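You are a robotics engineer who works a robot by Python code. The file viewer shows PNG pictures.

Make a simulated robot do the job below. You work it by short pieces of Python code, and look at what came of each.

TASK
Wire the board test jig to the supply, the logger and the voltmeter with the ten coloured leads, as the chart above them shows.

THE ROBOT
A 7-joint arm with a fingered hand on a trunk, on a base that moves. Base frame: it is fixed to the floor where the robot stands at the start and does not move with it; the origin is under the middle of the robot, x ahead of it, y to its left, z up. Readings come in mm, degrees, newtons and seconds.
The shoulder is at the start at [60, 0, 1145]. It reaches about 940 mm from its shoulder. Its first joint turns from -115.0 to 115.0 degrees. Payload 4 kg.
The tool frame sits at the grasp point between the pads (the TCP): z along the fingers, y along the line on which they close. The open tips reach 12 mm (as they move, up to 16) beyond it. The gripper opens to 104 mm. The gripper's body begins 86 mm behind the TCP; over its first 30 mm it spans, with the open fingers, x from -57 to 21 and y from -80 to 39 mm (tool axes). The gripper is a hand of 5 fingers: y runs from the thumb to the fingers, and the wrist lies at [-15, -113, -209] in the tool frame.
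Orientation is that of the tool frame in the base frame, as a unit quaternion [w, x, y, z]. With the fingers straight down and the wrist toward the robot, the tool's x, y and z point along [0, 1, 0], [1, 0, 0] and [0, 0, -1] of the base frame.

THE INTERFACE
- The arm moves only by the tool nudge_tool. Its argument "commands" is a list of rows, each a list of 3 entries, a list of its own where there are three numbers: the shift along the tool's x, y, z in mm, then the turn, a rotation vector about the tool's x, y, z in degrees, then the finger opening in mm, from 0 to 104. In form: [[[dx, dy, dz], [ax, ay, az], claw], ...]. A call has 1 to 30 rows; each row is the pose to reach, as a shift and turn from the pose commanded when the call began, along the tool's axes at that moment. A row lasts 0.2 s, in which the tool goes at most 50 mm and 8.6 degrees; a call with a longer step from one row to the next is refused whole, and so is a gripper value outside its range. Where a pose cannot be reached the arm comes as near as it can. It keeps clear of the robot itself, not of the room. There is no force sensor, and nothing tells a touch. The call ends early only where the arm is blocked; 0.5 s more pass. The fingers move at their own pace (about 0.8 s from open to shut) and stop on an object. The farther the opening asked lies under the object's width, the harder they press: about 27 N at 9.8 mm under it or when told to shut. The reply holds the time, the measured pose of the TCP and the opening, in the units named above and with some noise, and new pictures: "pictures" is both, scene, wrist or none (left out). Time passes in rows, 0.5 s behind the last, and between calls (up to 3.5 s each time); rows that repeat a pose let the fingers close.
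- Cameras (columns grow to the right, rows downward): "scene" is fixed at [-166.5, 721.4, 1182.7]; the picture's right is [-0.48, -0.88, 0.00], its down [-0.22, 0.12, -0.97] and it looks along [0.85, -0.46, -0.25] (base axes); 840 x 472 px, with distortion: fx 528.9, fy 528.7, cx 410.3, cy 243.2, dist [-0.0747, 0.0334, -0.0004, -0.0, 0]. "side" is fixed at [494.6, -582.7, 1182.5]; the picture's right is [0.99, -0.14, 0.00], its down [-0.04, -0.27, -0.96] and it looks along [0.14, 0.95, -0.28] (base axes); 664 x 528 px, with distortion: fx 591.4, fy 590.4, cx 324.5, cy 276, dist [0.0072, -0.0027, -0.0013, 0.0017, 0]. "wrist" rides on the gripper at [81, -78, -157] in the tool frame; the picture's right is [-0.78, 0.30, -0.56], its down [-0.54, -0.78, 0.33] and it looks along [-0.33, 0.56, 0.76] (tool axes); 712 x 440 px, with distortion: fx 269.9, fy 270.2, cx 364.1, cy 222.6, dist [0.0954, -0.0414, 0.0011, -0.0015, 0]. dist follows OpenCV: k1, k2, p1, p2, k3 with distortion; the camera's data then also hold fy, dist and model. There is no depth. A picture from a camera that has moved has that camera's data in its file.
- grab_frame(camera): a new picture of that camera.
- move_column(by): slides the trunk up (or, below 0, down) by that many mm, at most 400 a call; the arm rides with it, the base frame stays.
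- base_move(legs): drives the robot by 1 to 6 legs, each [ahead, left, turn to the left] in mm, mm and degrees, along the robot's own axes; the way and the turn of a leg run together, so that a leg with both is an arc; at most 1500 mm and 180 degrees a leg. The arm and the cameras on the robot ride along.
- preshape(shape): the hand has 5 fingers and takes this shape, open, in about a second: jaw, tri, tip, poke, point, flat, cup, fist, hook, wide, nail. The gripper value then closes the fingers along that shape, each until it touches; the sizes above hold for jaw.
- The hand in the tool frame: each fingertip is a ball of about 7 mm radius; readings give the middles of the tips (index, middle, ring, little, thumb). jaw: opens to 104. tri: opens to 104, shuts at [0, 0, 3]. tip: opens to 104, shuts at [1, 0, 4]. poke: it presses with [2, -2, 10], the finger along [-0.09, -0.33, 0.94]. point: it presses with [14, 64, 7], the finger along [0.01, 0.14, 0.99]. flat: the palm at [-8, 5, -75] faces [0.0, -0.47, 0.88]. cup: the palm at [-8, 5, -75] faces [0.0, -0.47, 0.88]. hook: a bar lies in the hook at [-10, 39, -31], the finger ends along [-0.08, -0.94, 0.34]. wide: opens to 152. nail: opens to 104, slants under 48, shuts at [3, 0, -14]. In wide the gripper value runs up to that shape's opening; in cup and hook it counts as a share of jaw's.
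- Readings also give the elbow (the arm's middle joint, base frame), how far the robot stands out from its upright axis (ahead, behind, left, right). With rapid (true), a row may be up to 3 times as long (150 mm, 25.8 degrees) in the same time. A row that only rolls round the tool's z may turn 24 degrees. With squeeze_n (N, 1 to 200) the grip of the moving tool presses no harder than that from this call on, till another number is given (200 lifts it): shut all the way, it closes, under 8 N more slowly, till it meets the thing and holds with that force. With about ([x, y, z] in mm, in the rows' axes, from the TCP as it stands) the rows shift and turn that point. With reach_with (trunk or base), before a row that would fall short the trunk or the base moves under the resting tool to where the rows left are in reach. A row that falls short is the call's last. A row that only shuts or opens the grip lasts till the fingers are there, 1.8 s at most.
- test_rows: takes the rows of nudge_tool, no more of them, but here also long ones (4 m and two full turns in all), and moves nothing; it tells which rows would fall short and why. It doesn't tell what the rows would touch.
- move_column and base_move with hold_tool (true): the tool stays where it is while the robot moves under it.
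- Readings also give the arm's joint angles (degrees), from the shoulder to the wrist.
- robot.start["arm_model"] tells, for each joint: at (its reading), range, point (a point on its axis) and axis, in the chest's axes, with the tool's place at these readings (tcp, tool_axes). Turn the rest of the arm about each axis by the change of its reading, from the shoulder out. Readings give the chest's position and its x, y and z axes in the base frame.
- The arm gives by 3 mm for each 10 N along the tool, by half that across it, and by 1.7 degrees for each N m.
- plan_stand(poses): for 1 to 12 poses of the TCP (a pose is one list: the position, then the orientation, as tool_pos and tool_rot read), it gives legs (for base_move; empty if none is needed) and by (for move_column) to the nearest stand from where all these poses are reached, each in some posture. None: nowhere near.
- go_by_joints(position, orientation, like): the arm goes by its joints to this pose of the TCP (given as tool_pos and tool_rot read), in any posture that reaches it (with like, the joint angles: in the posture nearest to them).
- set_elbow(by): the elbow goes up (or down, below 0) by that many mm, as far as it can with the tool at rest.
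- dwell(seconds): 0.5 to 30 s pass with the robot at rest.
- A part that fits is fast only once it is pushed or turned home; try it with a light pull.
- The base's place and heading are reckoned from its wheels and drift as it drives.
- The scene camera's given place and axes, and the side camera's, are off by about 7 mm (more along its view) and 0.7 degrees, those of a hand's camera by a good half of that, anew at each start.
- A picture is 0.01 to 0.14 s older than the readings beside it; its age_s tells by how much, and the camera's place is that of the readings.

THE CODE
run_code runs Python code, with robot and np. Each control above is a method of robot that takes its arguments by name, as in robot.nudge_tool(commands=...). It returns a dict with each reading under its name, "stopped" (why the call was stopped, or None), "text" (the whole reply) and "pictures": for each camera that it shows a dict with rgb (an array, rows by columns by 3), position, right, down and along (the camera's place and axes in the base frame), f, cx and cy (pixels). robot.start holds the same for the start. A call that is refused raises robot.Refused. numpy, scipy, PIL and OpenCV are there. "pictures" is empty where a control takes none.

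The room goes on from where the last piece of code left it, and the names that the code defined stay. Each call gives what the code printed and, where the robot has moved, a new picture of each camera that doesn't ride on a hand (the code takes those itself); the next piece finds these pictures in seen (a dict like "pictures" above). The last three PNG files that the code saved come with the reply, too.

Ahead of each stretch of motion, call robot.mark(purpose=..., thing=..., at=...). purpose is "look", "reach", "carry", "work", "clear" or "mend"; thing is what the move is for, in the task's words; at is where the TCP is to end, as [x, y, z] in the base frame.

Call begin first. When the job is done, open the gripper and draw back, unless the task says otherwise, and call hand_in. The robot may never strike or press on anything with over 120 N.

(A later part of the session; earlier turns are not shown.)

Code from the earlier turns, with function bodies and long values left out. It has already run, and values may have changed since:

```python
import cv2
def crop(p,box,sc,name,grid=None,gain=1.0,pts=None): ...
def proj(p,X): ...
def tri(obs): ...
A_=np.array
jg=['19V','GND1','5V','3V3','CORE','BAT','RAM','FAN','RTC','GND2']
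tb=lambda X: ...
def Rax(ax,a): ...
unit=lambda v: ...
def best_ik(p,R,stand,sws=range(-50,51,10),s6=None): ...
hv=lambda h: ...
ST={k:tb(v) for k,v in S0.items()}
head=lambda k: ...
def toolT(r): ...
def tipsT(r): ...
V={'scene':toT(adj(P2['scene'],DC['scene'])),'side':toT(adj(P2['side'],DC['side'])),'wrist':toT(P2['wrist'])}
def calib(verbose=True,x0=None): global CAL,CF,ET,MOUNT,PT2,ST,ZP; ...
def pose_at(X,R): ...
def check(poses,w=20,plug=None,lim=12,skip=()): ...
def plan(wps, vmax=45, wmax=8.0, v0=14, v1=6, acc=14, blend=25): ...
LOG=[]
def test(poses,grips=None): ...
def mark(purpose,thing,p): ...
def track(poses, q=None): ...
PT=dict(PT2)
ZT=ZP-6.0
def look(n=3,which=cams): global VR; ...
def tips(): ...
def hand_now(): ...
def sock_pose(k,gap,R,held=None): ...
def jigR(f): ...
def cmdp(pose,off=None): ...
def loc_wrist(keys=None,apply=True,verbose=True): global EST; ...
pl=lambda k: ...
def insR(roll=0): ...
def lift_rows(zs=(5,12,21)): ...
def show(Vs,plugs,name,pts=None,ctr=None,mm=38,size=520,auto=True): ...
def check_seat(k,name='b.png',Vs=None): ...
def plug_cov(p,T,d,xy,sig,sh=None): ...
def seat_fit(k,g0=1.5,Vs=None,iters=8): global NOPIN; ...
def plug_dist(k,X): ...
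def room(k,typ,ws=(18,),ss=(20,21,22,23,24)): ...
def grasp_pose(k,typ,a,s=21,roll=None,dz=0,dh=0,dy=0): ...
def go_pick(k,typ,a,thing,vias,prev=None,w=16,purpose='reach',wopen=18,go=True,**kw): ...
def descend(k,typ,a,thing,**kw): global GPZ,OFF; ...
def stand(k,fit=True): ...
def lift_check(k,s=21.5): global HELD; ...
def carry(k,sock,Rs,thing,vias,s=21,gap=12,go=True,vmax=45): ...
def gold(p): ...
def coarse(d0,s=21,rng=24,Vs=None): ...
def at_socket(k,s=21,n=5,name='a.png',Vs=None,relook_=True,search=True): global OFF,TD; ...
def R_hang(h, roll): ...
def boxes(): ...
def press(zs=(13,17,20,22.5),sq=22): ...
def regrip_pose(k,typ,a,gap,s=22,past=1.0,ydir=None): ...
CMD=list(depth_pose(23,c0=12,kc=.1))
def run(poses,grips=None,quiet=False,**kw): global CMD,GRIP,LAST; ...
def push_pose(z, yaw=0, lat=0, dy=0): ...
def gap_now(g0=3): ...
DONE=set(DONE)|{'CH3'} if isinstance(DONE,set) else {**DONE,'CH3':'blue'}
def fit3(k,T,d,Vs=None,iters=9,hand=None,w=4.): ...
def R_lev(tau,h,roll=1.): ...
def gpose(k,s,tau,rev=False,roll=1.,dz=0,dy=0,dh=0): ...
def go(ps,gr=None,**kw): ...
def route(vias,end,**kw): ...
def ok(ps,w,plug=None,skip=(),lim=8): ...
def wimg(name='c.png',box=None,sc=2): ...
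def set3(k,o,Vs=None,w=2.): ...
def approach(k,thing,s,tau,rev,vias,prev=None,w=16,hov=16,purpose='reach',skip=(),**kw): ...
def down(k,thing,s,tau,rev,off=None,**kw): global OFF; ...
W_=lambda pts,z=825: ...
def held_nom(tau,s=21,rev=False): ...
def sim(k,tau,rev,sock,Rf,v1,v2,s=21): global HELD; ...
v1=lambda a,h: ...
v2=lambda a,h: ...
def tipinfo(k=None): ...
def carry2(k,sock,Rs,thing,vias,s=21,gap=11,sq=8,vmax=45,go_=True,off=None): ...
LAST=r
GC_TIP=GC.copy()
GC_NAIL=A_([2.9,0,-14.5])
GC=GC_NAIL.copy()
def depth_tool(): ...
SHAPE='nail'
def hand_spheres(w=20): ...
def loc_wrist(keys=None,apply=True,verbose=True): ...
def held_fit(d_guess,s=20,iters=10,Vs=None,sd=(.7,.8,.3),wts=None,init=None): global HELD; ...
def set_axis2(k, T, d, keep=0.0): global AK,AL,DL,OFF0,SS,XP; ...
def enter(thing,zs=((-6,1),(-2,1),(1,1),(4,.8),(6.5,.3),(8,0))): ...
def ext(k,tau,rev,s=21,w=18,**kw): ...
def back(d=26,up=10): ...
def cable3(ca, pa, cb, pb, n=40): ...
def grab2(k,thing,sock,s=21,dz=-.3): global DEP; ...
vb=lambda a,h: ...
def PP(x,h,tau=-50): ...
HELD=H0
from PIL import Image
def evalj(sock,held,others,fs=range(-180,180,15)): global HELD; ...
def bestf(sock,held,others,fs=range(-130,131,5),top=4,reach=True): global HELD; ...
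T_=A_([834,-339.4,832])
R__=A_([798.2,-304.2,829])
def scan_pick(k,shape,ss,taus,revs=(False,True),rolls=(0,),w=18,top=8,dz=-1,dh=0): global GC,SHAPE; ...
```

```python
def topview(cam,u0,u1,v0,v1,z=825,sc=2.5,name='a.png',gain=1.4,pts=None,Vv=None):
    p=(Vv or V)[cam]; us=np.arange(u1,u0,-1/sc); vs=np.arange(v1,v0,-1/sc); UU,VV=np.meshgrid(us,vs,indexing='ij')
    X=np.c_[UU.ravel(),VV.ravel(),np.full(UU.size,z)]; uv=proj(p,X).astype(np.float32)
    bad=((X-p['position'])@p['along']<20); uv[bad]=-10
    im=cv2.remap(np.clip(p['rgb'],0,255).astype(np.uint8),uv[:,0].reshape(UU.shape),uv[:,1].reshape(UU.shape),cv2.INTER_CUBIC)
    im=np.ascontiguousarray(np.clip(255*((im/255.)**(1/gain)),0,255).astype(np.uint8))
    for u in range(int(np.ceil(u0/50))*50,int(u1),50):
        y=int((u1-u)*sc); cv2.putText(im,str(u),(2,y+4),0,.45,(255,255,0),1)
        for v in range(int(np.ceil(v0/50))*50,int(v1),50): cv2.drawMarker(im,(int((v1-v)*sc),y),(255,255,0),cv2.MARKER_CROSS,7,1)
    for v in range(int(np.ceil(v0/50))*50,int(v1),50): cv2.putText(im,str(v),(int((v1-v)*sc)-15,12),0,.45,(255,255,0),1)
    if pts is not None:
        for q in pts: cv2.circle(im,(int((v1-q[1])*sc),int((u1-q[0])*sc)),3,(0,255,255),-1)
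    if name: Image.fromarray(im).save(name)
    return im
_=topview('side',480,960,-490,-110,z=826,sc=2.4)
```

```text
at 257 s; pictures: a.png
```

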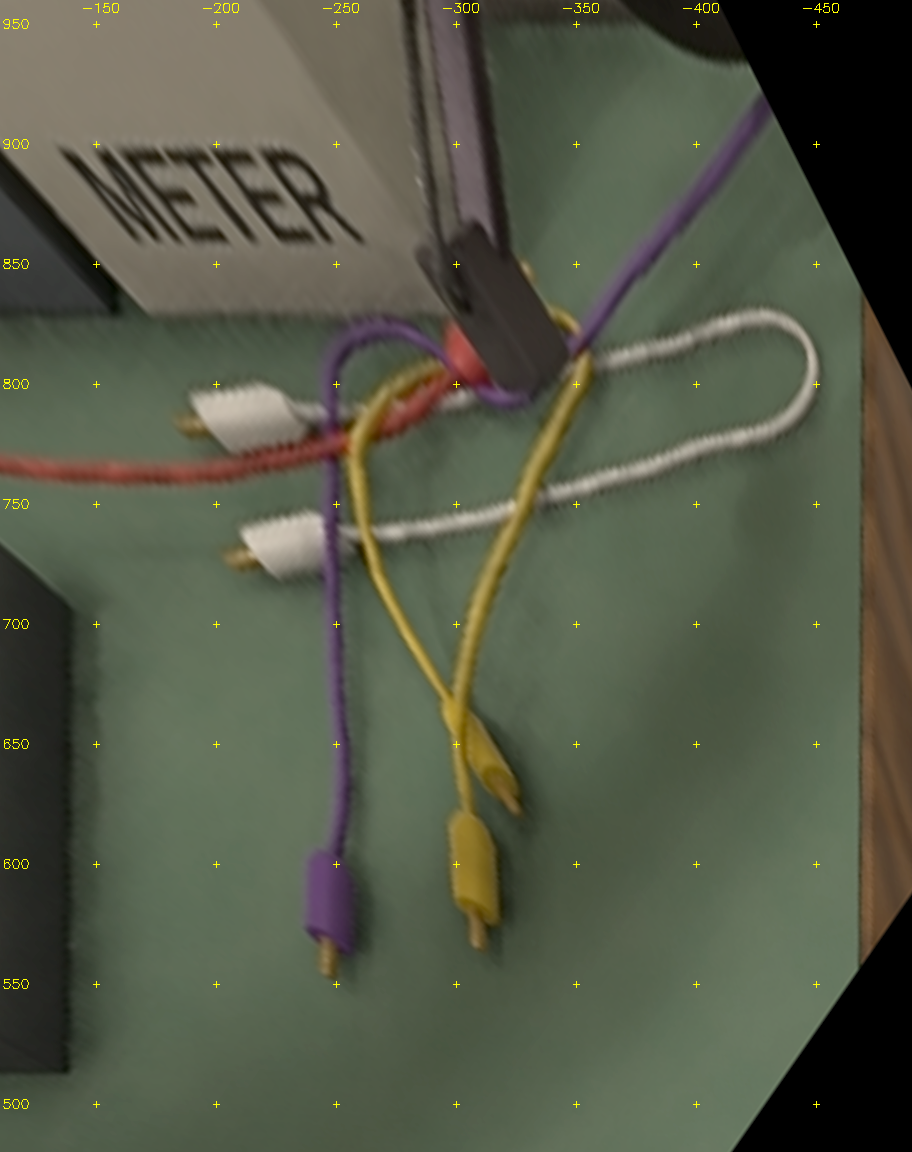

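```python
end=PP([873,-422,828.8],-50); ps=route([(end[0]+[0,0,12],1)],end,v0=12,v1=4,acc=8,vmax=30,blend=8)
print(check(ps,10,HELD,12)); print(test(ps)[:200]); print(EST[0]-CMD[0])
mark('mend','purple lead',end[0]); r=go(ps,0,squeeze_n=10)
look(4); _=topview('side',640,960,-490,-170,z=826,sc=2.6,name='a.png'); wimg('b.png')
print(tipsT(r) if False else '', toolT(r)[0]+toolT(r)[1]@GC)
```

```text
{('table', 'plug'): (0.7, 4), ('table', 'index'): (1.1, 4), ('table', 'thumb'): (1.7, 4), ('table', 'pin'): (4.5, 4)}
every row is in reach
fingertips at the last pose, as now bent (base frame): [[974.0, 13.0, 828.0], [945.0, 11.0, 865.0], [950.0, 7.0, 882.0], [952.0, 4.0, 894.0], [964.0, -8.0, 829.0]]
[ 0.18  0.48 -0.93]
at [ 884.38 -432.8   821.3 ] err [ 3.04 -0.86 -0.4 ] grip 7.5 q [  52.   95.   54.   38.    1.   13. -133.]
 [ 876.05 -422.84  828.38]
at 259 s; pictures: scene, side, a.png, b.png
```

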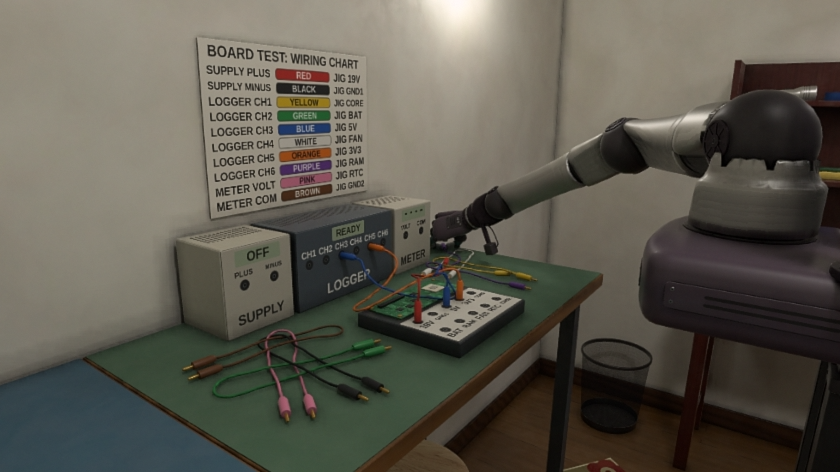

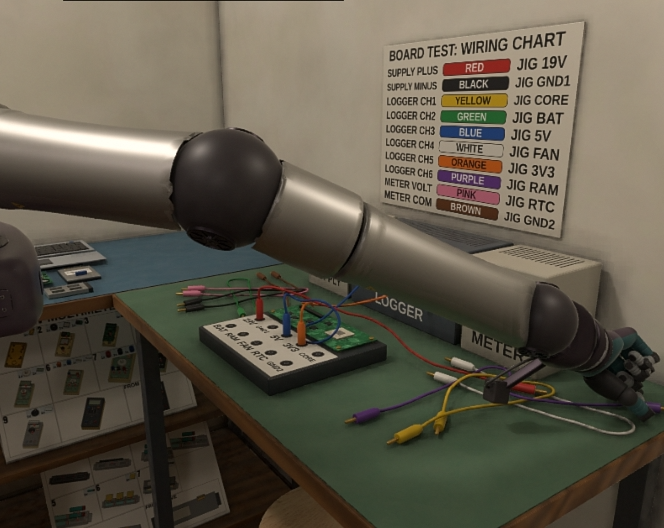

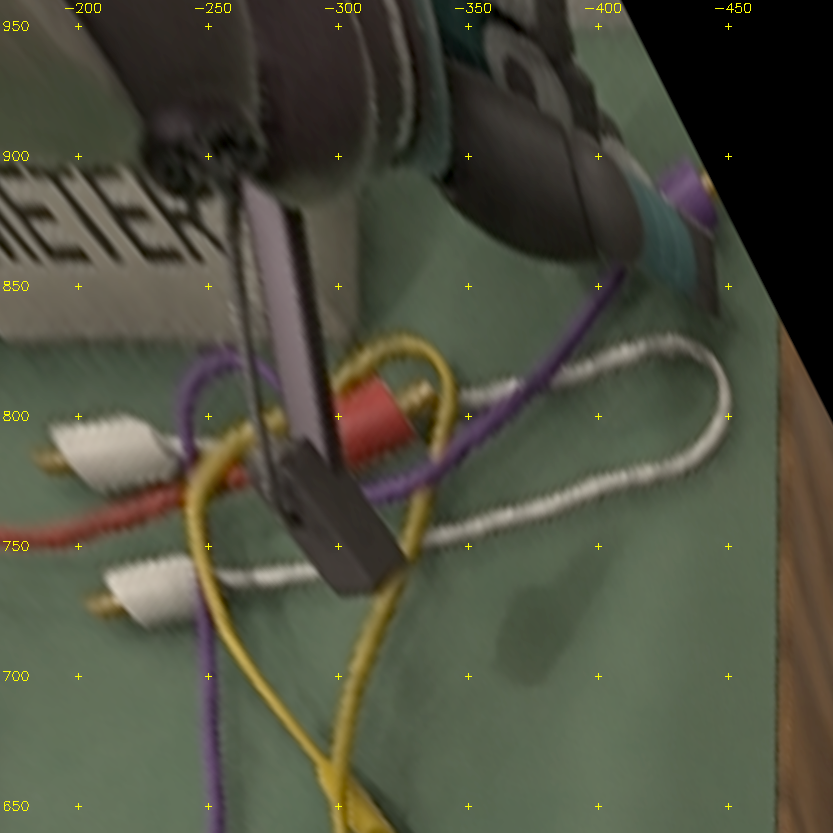

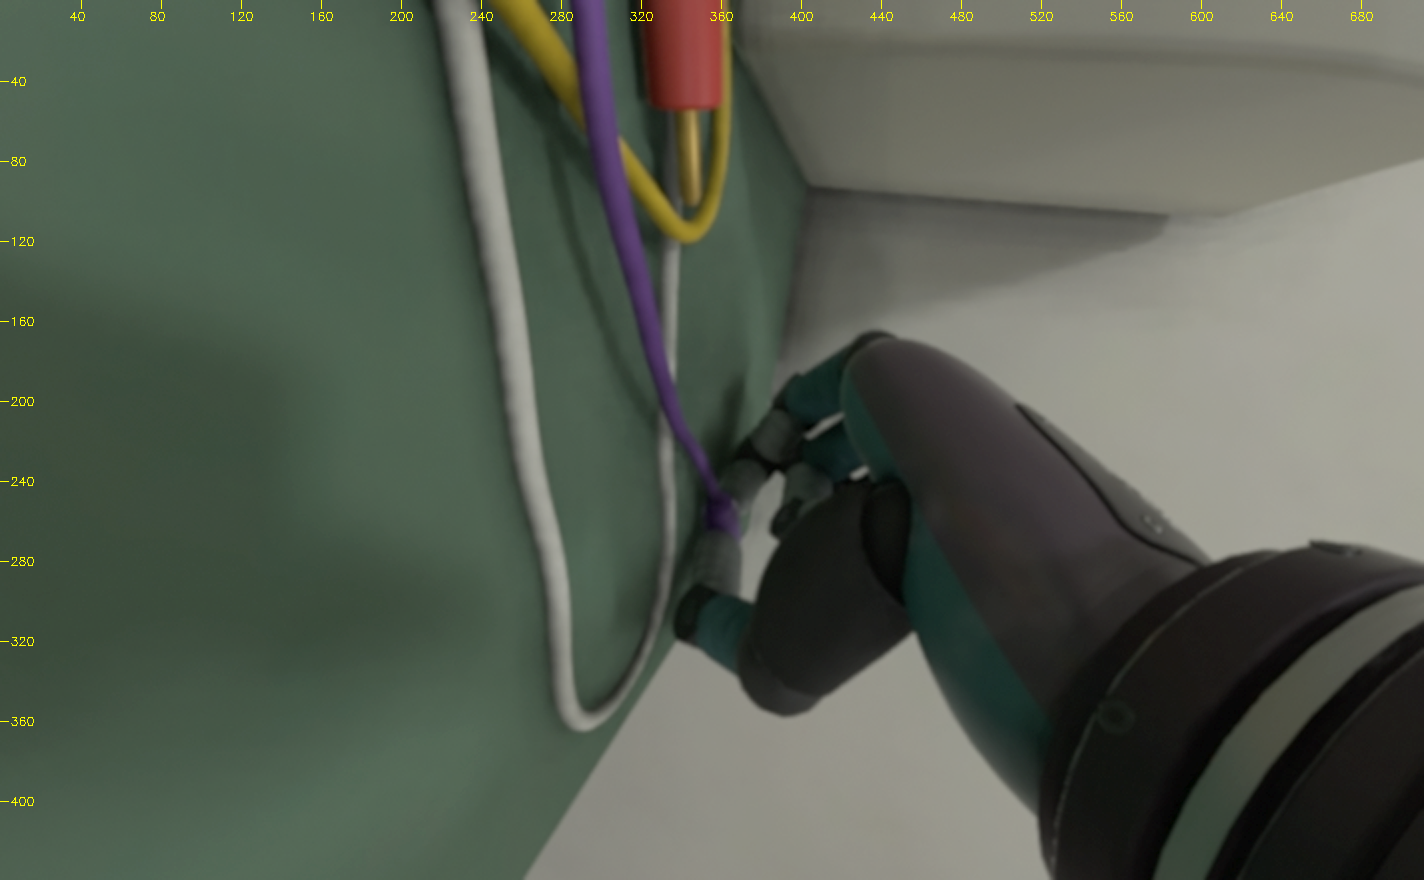

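```python
look(8); loc_wrist(verbose=False); print(EST[0]-CMD[0])
crop(np.clip(V['side']['rgb'],0,255).astype('uint8'),(430,340,600,440),8,'a.png',grid=10,gain=1.4)
crop(np.clip(V['scene']['rgb'],0,255).astype('uint8'),(405,220,505,295),12,'b.png',grid=10,gain=1.5)
```

```text
loc: none
[ 2.45 -0.32 -1.44]
at 259 s; pictures: a.png, b.png
```

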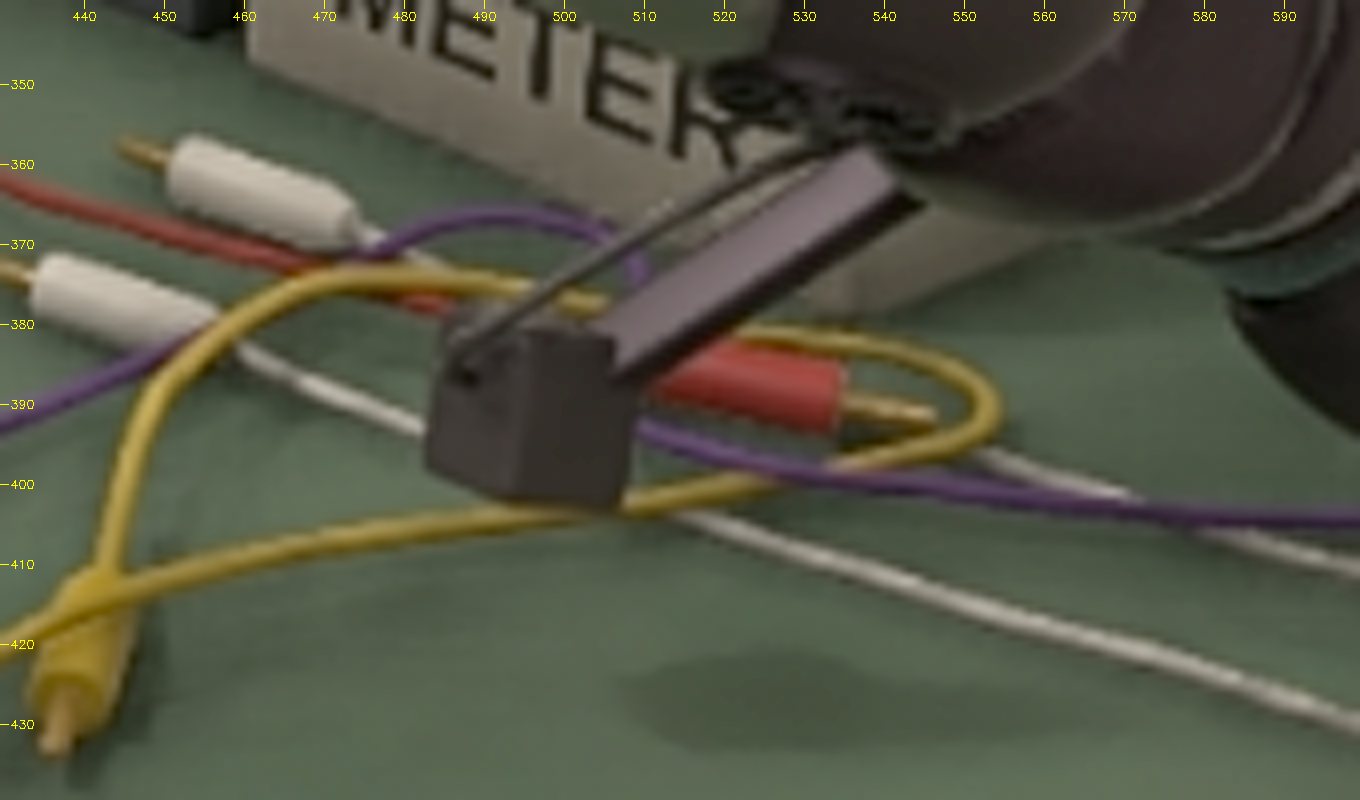

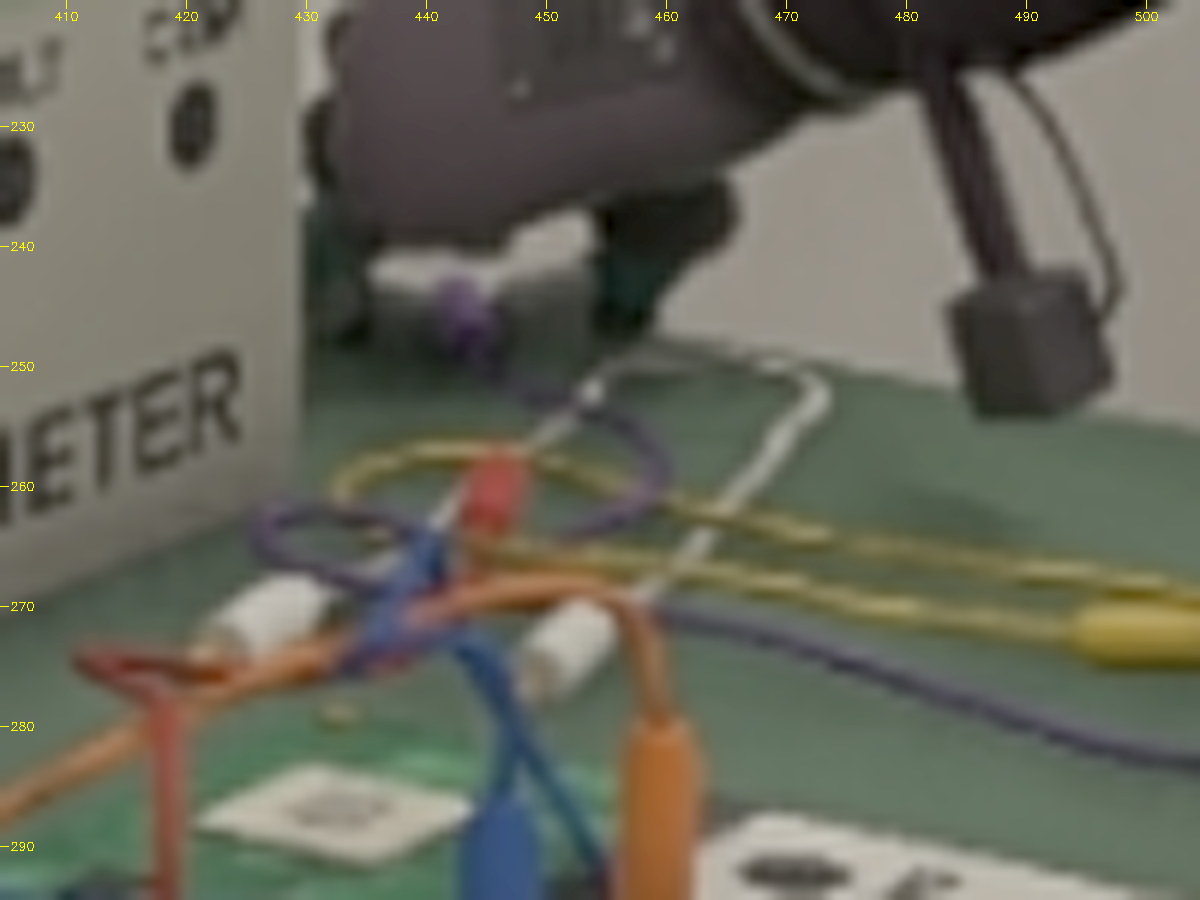

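```python
a,e=tri([(V['side'],(546.5,391)),(V['wrist'],(346,103))]); b,e2=tri([(V['side'],(533.5,389.2)),(V['wrist'],(342,50))]); print(a,e,b,e2)
c_,e3=tri([(V['side'],(520,386.5)),(V['scene'],(445.5,260.5))]); print(c_,e3)
d=unit(a-c_); T,d=fit3('red1',a,d,Vs={k:V[k] for k in ('side','scene','wrist')},hand=hand_now(),w=2)
show(V,[(T,d)],'a.png',mm=40,size=420); print(T,d,head('red1'))
scan_pick('red1','nail',(7,14,22),(-50,-35,-20,0,20),rolls=(0,10,-10),top=4)
scan_pick('red1','tip',(7,14,22),(-50,-35,-20,0,20),rolls=(0,10,-10),top=6)
```

```text
[ 808.23 -337.75  828.54] [array([0. , 0.1]), array([ 0.4, -0.1])] [ 798.27 -325.44  829.08] [array([-0., -0.]), array([-0.2,  0.1])]
[ 794.33 -308.03  827.45] [array([ 0.2, -0.5]), array([0.1, 0.3])]
red1 [ 806.81 -337.86  828.91] [ 781.38 -294.84  830.35] head -59.4 pitch -1.6 0.04
[ 806.81 -337.86  828.91] [ 0.51 -0.86 -0.03] -59.41315786214242
nail s 22 rev True tau -50 roll 10 clear 11.9 margin 40 [ 31.  71.   0.  83. -28. -42. -42.] [(('table', 'cam'), (11.9, 0)), (('instr', 'index'), (12.3, 0)), (('instr', 'mid'), (14.7, 0))]
nail s 22 rev True tau -35 roll 10 clear 10.7 margin 40 [ 34.  69.  -0.  77. -55. -32. -10.] [(('instr', 'index'), (10.7, 0)), (('instr', 'mid'), (12.4, 0)), (('instr', 'ring'), (16.1, 0))]
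nail s 22 rev True tau -50 roll 0 clear 9.5 margin 40 [ 29.  69.  -0.  82. -24. -31. -50.] [(('instr', 'index'), (9.5, 0)), (('instr', 'mid'), (11.6, 0)), (('instr', 'ring'), (14.6, 0))]
nail s 22 rev True tau -20 roll 10 clear 8.4 margin 40 [ 36.  71.   0.  68. -92. -34.  32.] [(('instr', 'index'), (8.4, 0)), (('instr', 'mid'), (9.9, 0)), (('instr', 'ring'), (14.5, 0))]
tip s 22 rev True tau -50 roll 10 clear 20.9 margin 40 [ 30.  69.   0.  87. -26. -43. -44.] [(('table', 'cam'), (20.9, 0)), (('instr', 'mid'), (23.4, 0)), (('white2', 'thumb'), (24.0, 0))]
tip s 22 rev True tau -35 roll 10 clear 20.2 margin 40 [ 33.  66.  -0.  81. -54. -33. -12.] [(('instr', 'mid'), (20.2, 0)), (('instr', 'ring'), (23.0, 0))]
tip s 14 rev True tau -50 roll 10 clear 19.4 margin 40 [ 31.  69.   0.  85. -27. -43. -43.] [(('instr', 'mid'), (19.4, 0)), (('table', 'cam'), (20.6, 0)), (('instr', 'index'), (24.6, 0))]
tip s 22 rev True tau -50 roll 0 clear 19.0 margin 40 [ 28.  66.  -0.  86. -21. -32. -52.] [(('instr', 'mid'), (19.0, 0)), (('instr', 'ring'), (21.9, 0)), (('white1', 'index'), (24.3, 0))]
tip s 22 rev True tau -20 roll 10 clear 16.2 margin 40 [ 36.  68.   0.  71. -91. -34.  32.] [(('instr', 'mid'), (16.2, 0)), (('instr', 'ring'), (17.6, 0))]
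tip s 14 rev True tau -35 roll 10 clear 16.1 margin 40 [ 34.  67.   0.  80. -55. -32. -10.] [(('instr', 'mid'), (16.1, 0)), (('instr', 'ring'), (19.2, 0)), (('instr', 'index'), (24.6, 0))]
at 259 s; pictures: a.png
```

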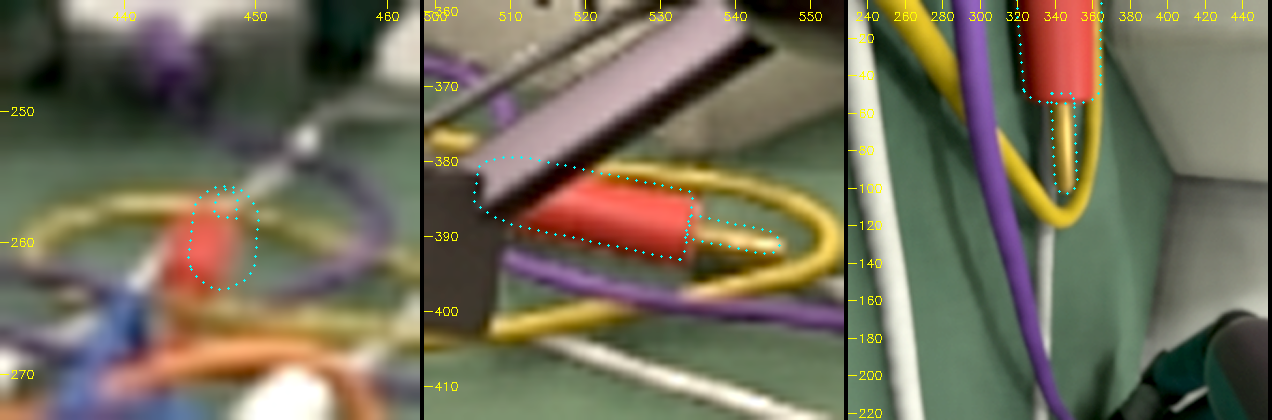

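```python
X=toolT(LAST)[0]+toolT(LAST)[1]@GC; X=A_([875,-422.5,826.6]); PT['purple2']=(X+hv(-50)*37,X-hv(-50)*13)
PT['red1']=(A_([808,-337.8,828.3]),A_([783.5,-294.3,828.5]))
gp=gpose('red1',17,-30,True,roll=3,dz=-1); print(check([gp],18,None,25,skip=('red1',)))
e_=pose_at(A_([739,-284,830.]),R_lev(-30,-128+180,3)); print(check([e_],18,None,25,skip=('red1',)))
print(track(plan([CMD,gp,e_]))[::2].round())
print(approach('red1','red lead',17,-30,True,lambda a,h:[(a+[0,0,22],0),(h+[10,-15,16],.8)],prev='purple lead',w=18,hov=20,purpose='mend',skip=('purple2',),roll=3,dz=-1))
wimg('b.png',(260,140,480,330),5)
```

```text
{('table', 'thumb'): (-0.1, 0), ('table', 'index'): (0.8, 0), ('instr', 'index'): (2.4, 0), ('instr', 'mid'): (4.7, 0), ('instr', 'ring'): (9.0, 0), ('instr', 'palm'): (12.4, 0), ('instr', 'lit'): (16.9, 0), ('table', 'mid'): (18.6, 0)}
{('table', 'thumb'): (2.2, 0), ('table', 'index'): (3.1, 0), ('white2', 'thumb'): (12.3, 0), ('table', 'mid'): (20.9, 0)}
[[  53.   92.   51.   43.    1.   11. -129.]
 [  55.   83.   43.   61.    2.    4. -113.]
 [  56.   76.   42.   76.   41.   -7. -135.]
 [  56.   78.   47.   81.   40.  -26. -126.]
 [  53.   77.   47.   84.   43.  -41. -115.]
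 [  48.   77.   47.   83.   50.  -54. -108.]
 [  44.   78.   47.   80.   58.  -64. -102.]
 [  43.   78.   47.   78.   60.  -67. -101.]]
7 {('instr', 'index'): (-9.0, 3), ('instr', 'mid'): (-1.9, 3), ('instr', 'ring'): (4.5, 3), ('instr', 'palm'): (5.6, 2)} reach ok
at [ 798.65 -315.83  837.4 ] err [1.26 1.81 0.26] grip 19.2 q [  55.   73.   38.   75.   14.    1. -107.]
est-cmd [ 0.97  2.27 -1.14]
red1 [ 812.27 -335.14  824.88] [ 785.98 -292.79  828.78] head -58.2 pitch -4.5 0.0
moved [ 4.27  2.66 -3.42]
True
at 262 s; pictures: scene, side, a.png, b.png
```

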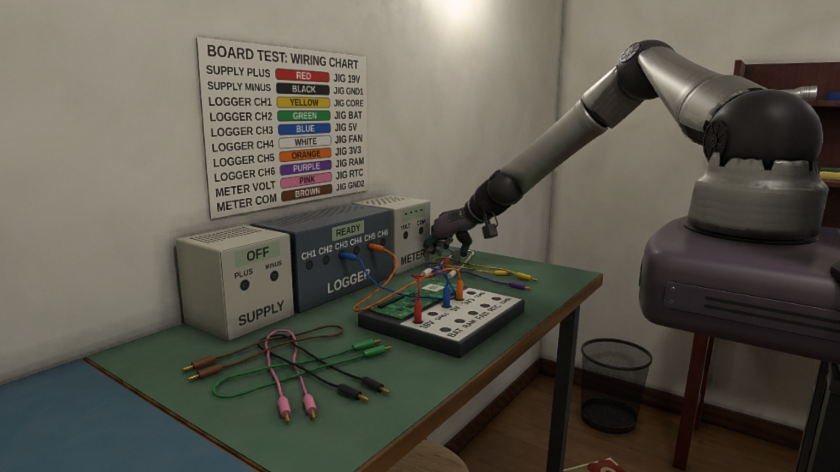

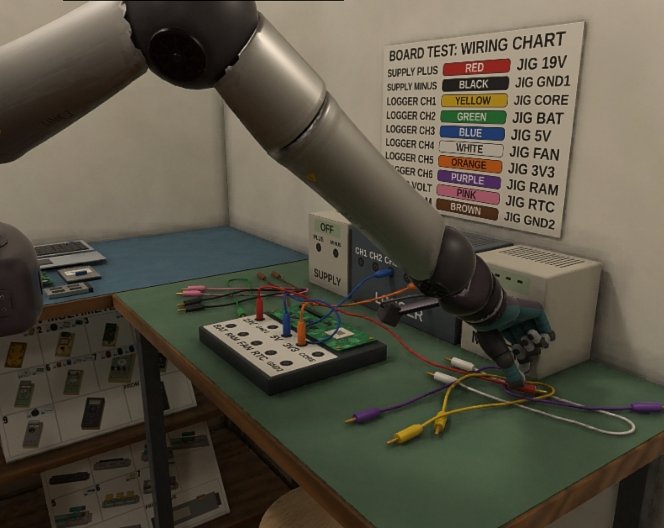

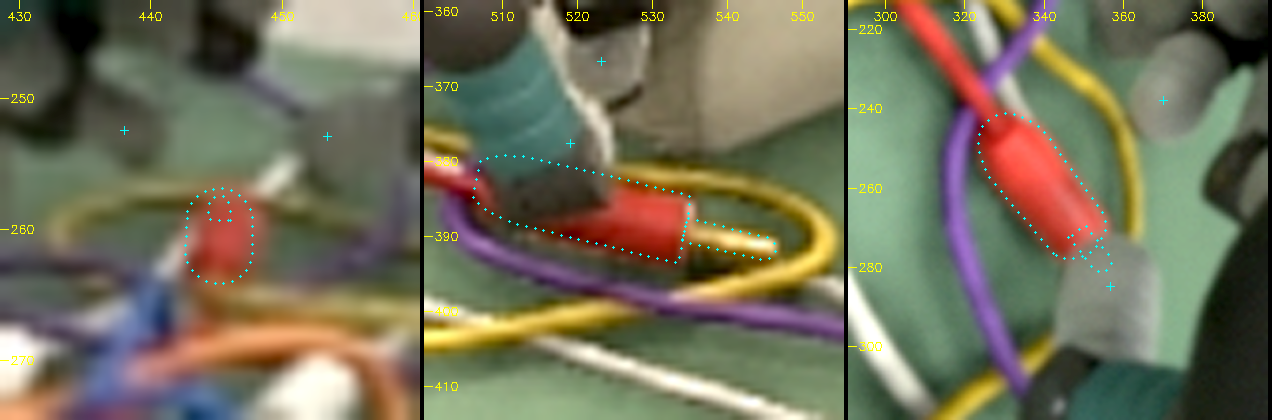

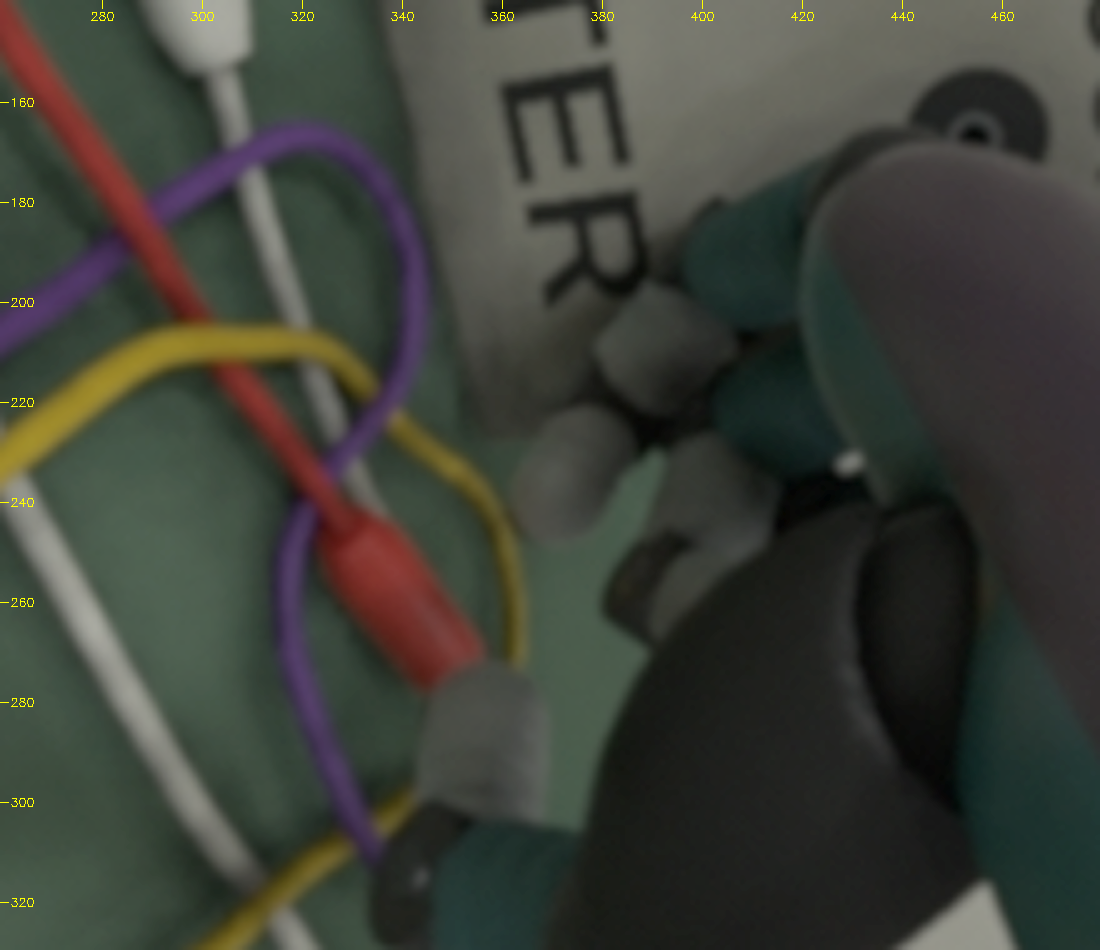

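```python
look(8); loc_wrist()
for c in ('scene','side'):
    print(c,[ (k,proj(V[c],ST[k])[0].round(1)) for k in ('VOLT','COM')])
crop(np.clip(V['scene']['rgb'],0,255).astype('uint8'),(370,190,450,280),10,'a.png',grid=10,gain=1.5,pts=proj(V['scene'],A_([ST['VOLT'],ST['COM'],ST['CH6']])))
crop(np.clip(V['side']['rgb'],0,255).astype('uint8'),(440,240,620,400),6,'b.png',grid=10,gain=1.4,pts=proj(V['side'],A_([ST['VOLT'],ST['COM'],ST['CH6']])))
def ok(ps,w,plug=None,skip=(),lim=8,hard=1.0):
    ck=check(ps,w,plug,lim,skip); t=test(ps[:30]); print(len(ps),ck,t[:300] if not t.startswith('every') else 'reach ok')
    bad=[k for k,v in ck.items() if v[0]<hard and not (k[0]=='table' and v[0]>-1.5)]
    if bad: print('REFUSED',bad)
    return t.startswith('every') and not bad
print([ (np.round(l[0]),l[2]['stopped']) for l in LOG[-3:]]); print(LAST['text'])
```

```text
loc ['VOLT'] -> [-0.18  0.56 -0.81 -0.06  0.01  0.02] max res px 0.1
scene [('VOLT', array([405.3, 234.7])), ('COM', array([420.7, 229.9]))]
side [('VOLT', array([483. , 303.3])), ('COM', array([517. , 314.9]))]
[(array([ 881., -432.,  822.]), None), (array([ 881., -432.,  822.]), None), (array([ 797., -318.,  837.]), None)]
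clock: 262.5
tool_pos: [856.3, 65.9, 837.4]
tool_rot: [0.255, 0.294, 0.92, -0.051]
grip_width: 19.2
shape: nail
fingertips: [[2.6, 19.1, -13.3], [-8.2, -4.5, -47.1], [-25.1, -6.6, -56.5], [-37.2, -7.6, -61.4], [1.4, -17.1, -15.2]]
joint angles: [54.6, 73.0, 38.0, 75.0, 13.6, 0.7, -106.6]
elbow: [464.2, -86.6, 1245.0]
joints allow a turn about the tool's z of: [220.0, -120.0]
trunk travel left (down, up): [-725.0, 265.0]
robot x, y, heading: [117.3, 51.4, 25.4]
stands out: [717.0, 276.0, 276.0, 347.0]
chest position: [118.4, 51.4, 1145.6]
chest axes: [[0.9031, 0.4294, -0.0014], [-0.4294, 0.9031, 0.0009], [0.0017, -0.0002, 1.0]]
at 262 s; pictures: a.png, b.png
```

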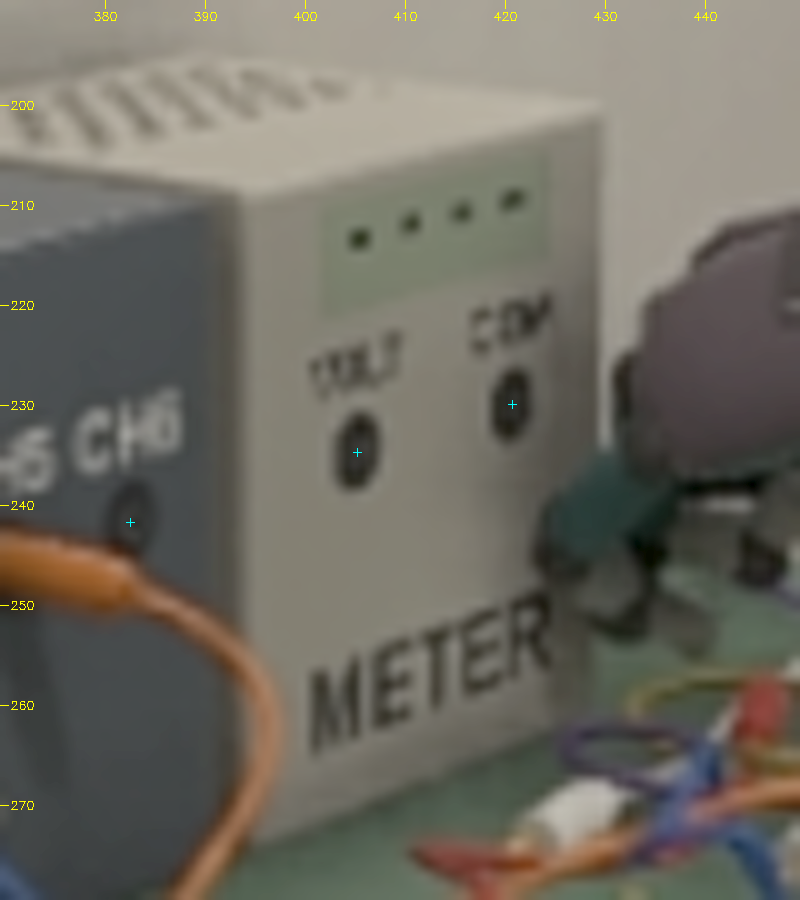

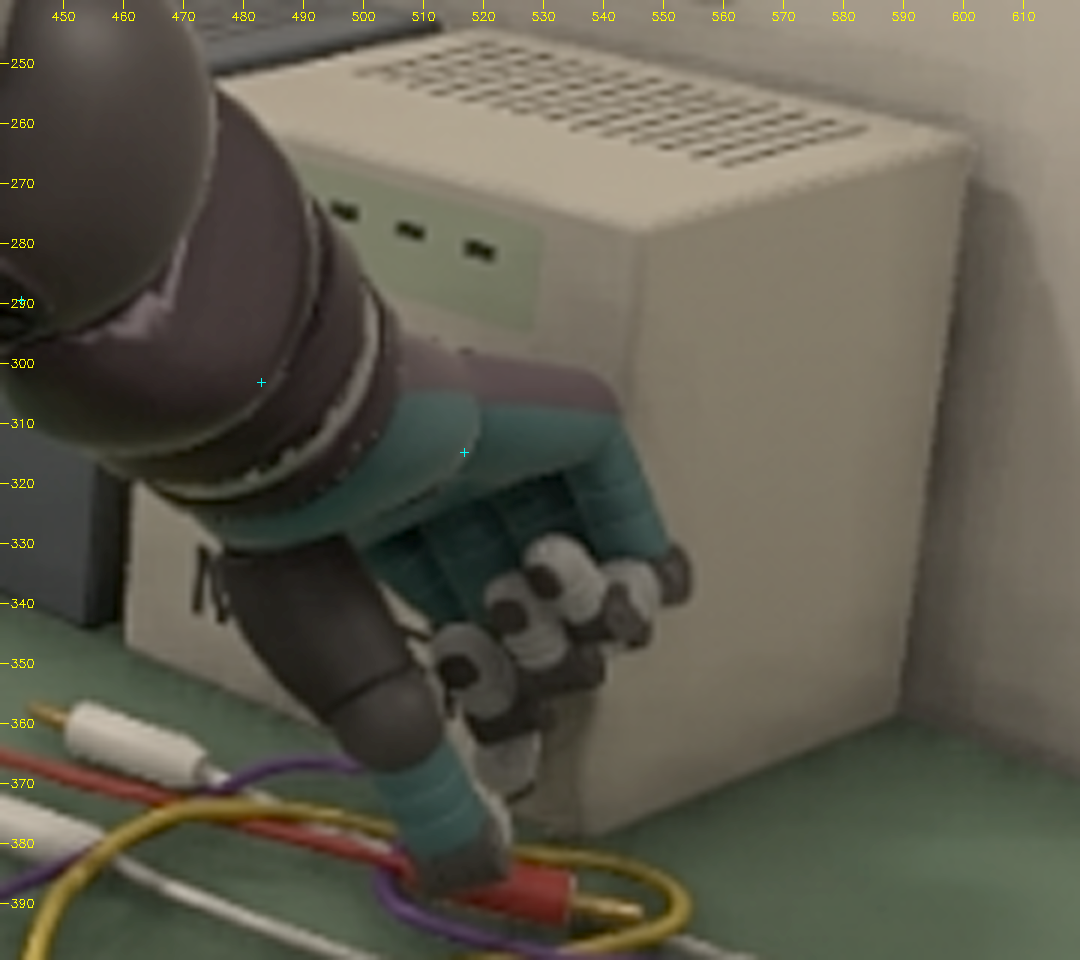

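```python
T,d=fit3('red1',*pl('red1'),hand=hand_now(),w=2); show(V,[(T,d)],'a.png',tips(),mm=35,size=420); print(EST[0]-CMD[0], check([EST],19,None,20,skip=('red1',)))
for s in (17,21):
  for tau in (-30,-40):
    for ro in (3,8):
      for dh in (0,8):
        gp=gpose('red1',s,tau,True,roll=ro,dz=-1,dh=dh); print(s,tau,ro,dh,list(check([gp],18,None,12,skip=('red1',)).items())[:4])
```

```text
red1 [ 812.38 -335.04  824.76] [ 785.95 -292.79  828.81] head -58.0 pitch -4.6 0.0
[ 0.97  2.28 -1.14] {('instr', 'index'): (1.5, 0), ('instr', 'mid'): (4.0, 0), ('instr', 'ring'): (7.5, 0), ('instr', 'palm'): (11.7, 0), ('instr', 'lit'): (15.5, 0), ('table', 'thumb'): (19.2, 0)}
17 -30 3 0 [(('table', 'thumb'), (-0.3, 0)), (('table', 'index'), (0.6, 0)), (('instr', 'index'), (0.7, 0)), (('instr', 'mid'), (2.2, 0))]
17 -30 3 8 [(('table', 'thumb'), (-0.3, 0)), (('table', 'index'), (0.6, 0)), (('instr', 'ring'), (3.3, 0)), (('instr', 'mid'), (4.6, 0))]
17 -30 8 0 [(('table', 'thumb'), (-1.8, 0)), (('table', 'index'), (2.0, 0)), (('instr', 'index'), (2.5, 0)), (('instr', 'mid'), (3.7, 0))]
17 -30 8 8 [(('table', 'thumb'), (-1.8, 0)), (('table', 'index'), (2.0, 0)), (('instr', 'mid'), (6.0, 0)), (('instr', 'ring'), (6.1, 0))]
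17 -40 3 0 [(('table', 'thumb'), (-0.4, 0)), (('table', 'index'), (0.6, 0)), (('instr', 'index'), (2.3, 0)), (('instr', 'mid'), (3.8, 0))]
17 -40 3 8 [(('table', 'thumb'), (-0.4, 0)), (('table', 'index'), (0.6, 0)), (('instr', 'ring'), (6.5, 0)), (('instr', 'mid'), (6.6, 0))]
17 -40 8 0 [(('table', 'thumb'), (-1.9, 0)), (('table', 'index'), (2.0, 0)), (('instr', 'index'), (3.9, 0)), (('instr', 'mid'), (5.4, 0))]
17 -40 8 8 [(('table', 'thumb'), (-1.9, 0)), (('table', 'index'), (2.0, 0)), (('instr', 'mid'), (8.0, 0)), (('instr', 'ring'), (9.0, 0))]
21 -30 3 0 [(('table', 'thumb'), (-0.3, 0)), (('table', 'index'), (0.6, 0)), (('instr', 'index'), (2.8, 0)), (('instr', 'mid'), (4.3, 0))]
21 -30 3 8 [(('table', 'thumb'), (-0.3, 0)), (('table', 'index'), (0.6, 0)), (('instr', 'ring'), (4.9, 0)), (('instr', 'mid'), (6.7, 0))]
21 -30 8 0 [(('table', 'thumb'), (-1.8, 0)), (('table', 'index'), (2.0, 0)), (('instr', 'index'), (4.6, 0)), (('instr', 'mid'), (5.8, 0))]
21 -30 8 8 [(('table', 'thumb'), (-1.8, 0)), (('table', 'index'), (2.0, 0)), (('instr', 'ring'), (7.3, 0)), (('instr', 'mid'), (8.1, 0))]
21 -40 3 0 [(('table', 'thumb'), (-0.4, 0)), (('table', 'index'), (0.6, 0)), (('instr', 'index'), (4.5, 0)), (('instr', 'mid'), (6.0, 0))]
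21 -40 3 8 [(('table', 'thumb'), (-0.4, 0)), (('table', 'index'), (0.6, 0)), (('instr', 'ring'), (8.6, 0)), (('instr', 'mid'), (8.7, 0))]
21 -40 8 0 [(('table', 'thumb'), (-1.9, 0)), (('table', 'index'), (2.0, 0)), (('instr', 'index'), (6.1, 0)), (('instr', 'mid'), (7.5, 0))]
21 -40 8 8 [(('table', 'thumb'), (-1.9, 0)), (('table', 'index'), (2.0, 0)), (('instr', 'mid'), (10.1, 0)), (('instr', 'ring'), (11.0, 0))]
at 262 s; pictures: a.png
```

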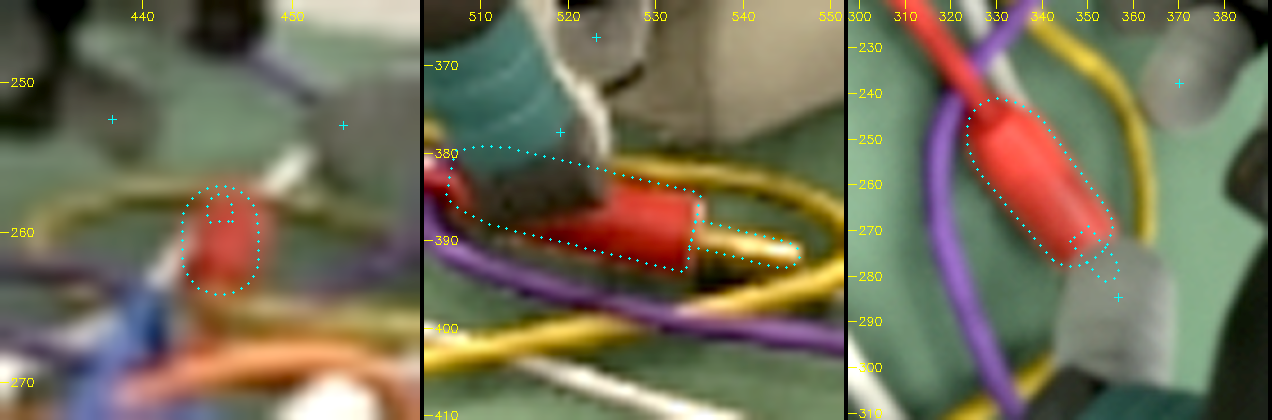

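```python
OFF=EST[0]-CMD[0]
gp=gpose('red1',15,-40,True,roll=2,dz=.8,dh=7); print(gp[0]+gp[1]@GC, check([gp],16,None,12,skip=('red1',)))
g=cmdp(gp); ps=plan([CMD,(g[0]+[0,0,11],g[1]),g],vmax=13,wmax=5,v0=7,v1=3,acc=4,blend=3); print(len(ps),check([(p+OFF,R) for p,R in ps],16,None,8,skip=('red1',)))
mark('mend','red lead',gp[0]); go(ps,16); look(4); loc_wrist(verbose=False); print(EST[0]-CMD[0]); print(tips())
T,d=fit3('red1',*pl('red1'),hand=hand_now(),w=2); show(V,[(T,d)],'a.png',tips(),mm=35,size=420); wimg('b.png',(280,190,440,330),6)
v=tips()-T; print('s',-v@d-15,'lat',v@hv(head('red1')+90),'up',(v-np.outer(v@d,d))[:,2])
```

```text
[ 796.52 -309.69  829.31] {('table', 'thumb'): (1.8, 0), ('table', 'index'): (2.1, 0), ('instr', 'mid'): (4.9, 0), ('instr', 'ring'): (4.9, 0), ('instr', 'index'): (6.0, 0)}
6 {('table', 'thumb'): (1.8, 5), ('table', 'index'): (2.1, 5), ('instr', 'index'): (2.8, 0), ('instr', 'mid'): (4.0, 0), ('instr', 'ring'): (4.9, 5)}
at [ 804.69 -319.88  822.6 ] err [1.62 0.85 1.39] grip 16.0 q [  61.   81.   48.   75.    0.   -2. -118.]
[ 1.28  0.77 -0.04]
[[ 809.39 -301.59  830.17]
 [ 785.2  -321.22  831.05]]
red1 [ 810.49 -336.06  826.11] [ 785.64 -292.74  828.3 ] head -60.2 pitch -2.5 0.05
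s [15.6  10.65] lat [ 16.2  -14.55] up [2.72 3.82]
at 264 s; pictures: scene, side, a.png, b.png
```

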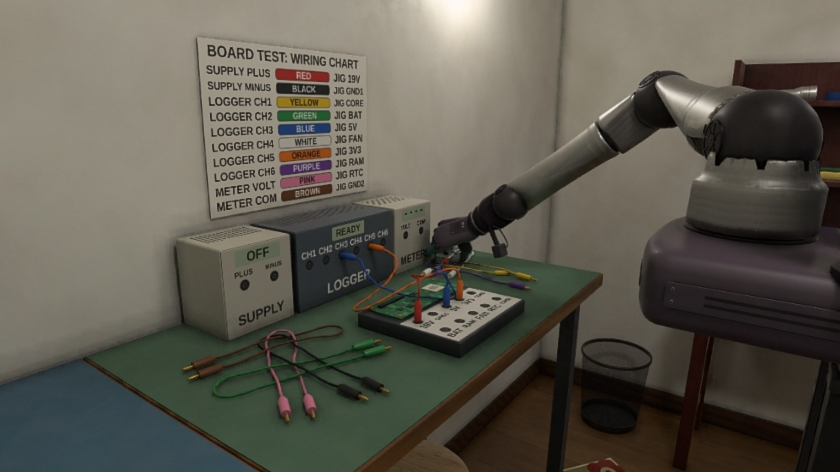

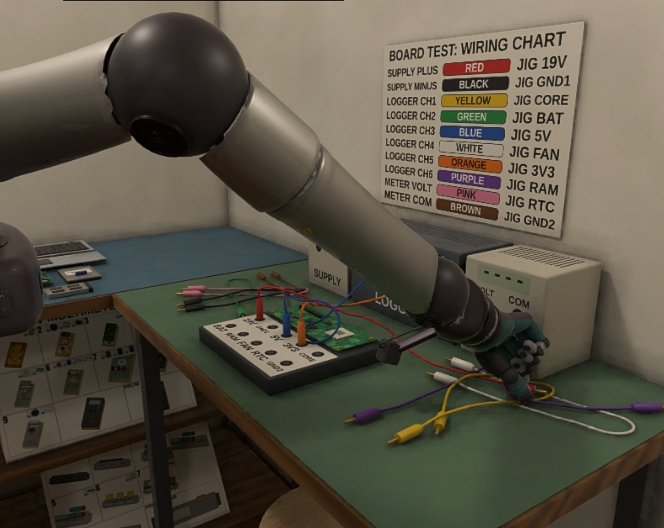

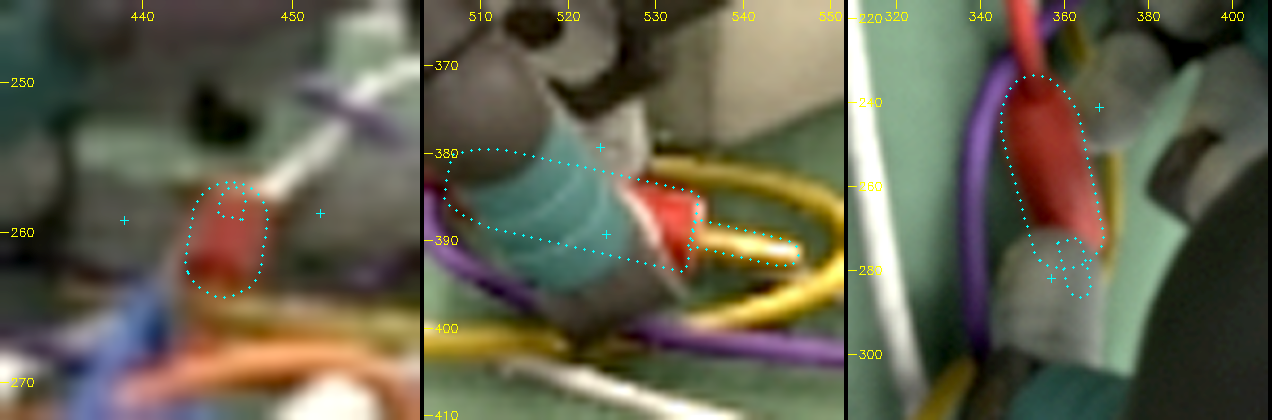

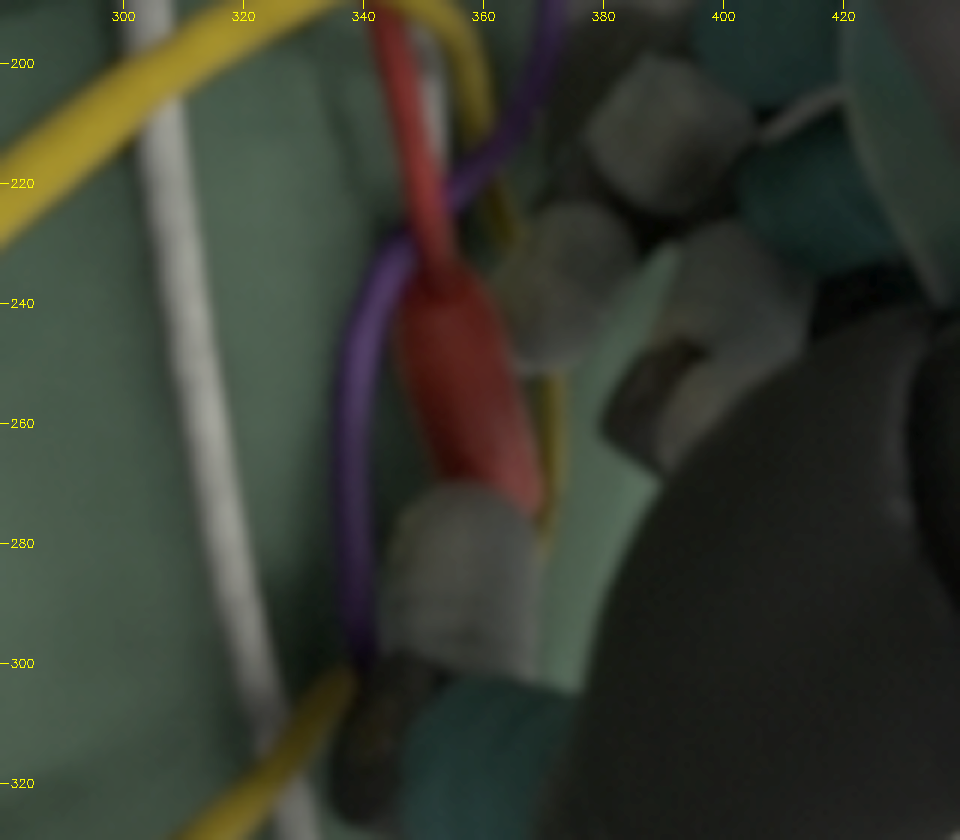

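```python
m=CMD[0]+CMD[1]@GC; R=Rax([0,0,1],-4)@CMD[1]; g=pose_at(m+[-.6,.3,-2.6],R)
run([g],16,quiet=True); run([g],0,squeeze_n=6,quiet=True)
r=run(lift_rows((4,10,17)),0); look(4); loc_wrist(verbose=False); ft=tips(); print('span',np.linalg.norm(ft[0]-ft[1]))
DEP=0; T,d=held_fit(pl('red1')[1],s=14,sd=(1,2.5,.3),iters=12); print('depth',depth_tool()); show(V,[(T,d)],'a.png',tips(),mm=45,size=450); wimg('b.png',(260,150,440,330),5)
```

```text
at [ 803.54 -321.33  834.9 ] err [ 1.7  -0.39 -0.71] grip 8.1 q [  60.   78.   46.   77.   10.   -6. -121.]
span 23.853930493736243
dir [ 0.56 -0.83 -0.01] pitch 40.6 yaw -1.0 step 0.00 [0.21 0.12 0.12 0.35 0.08] s [12.8  12.34] past axis [ 0.26 -3.57] y [ 12.05 -11.55]
depth 1.3049634459597734
at 267 s; pictures: scene, side, a.png, b.png
```

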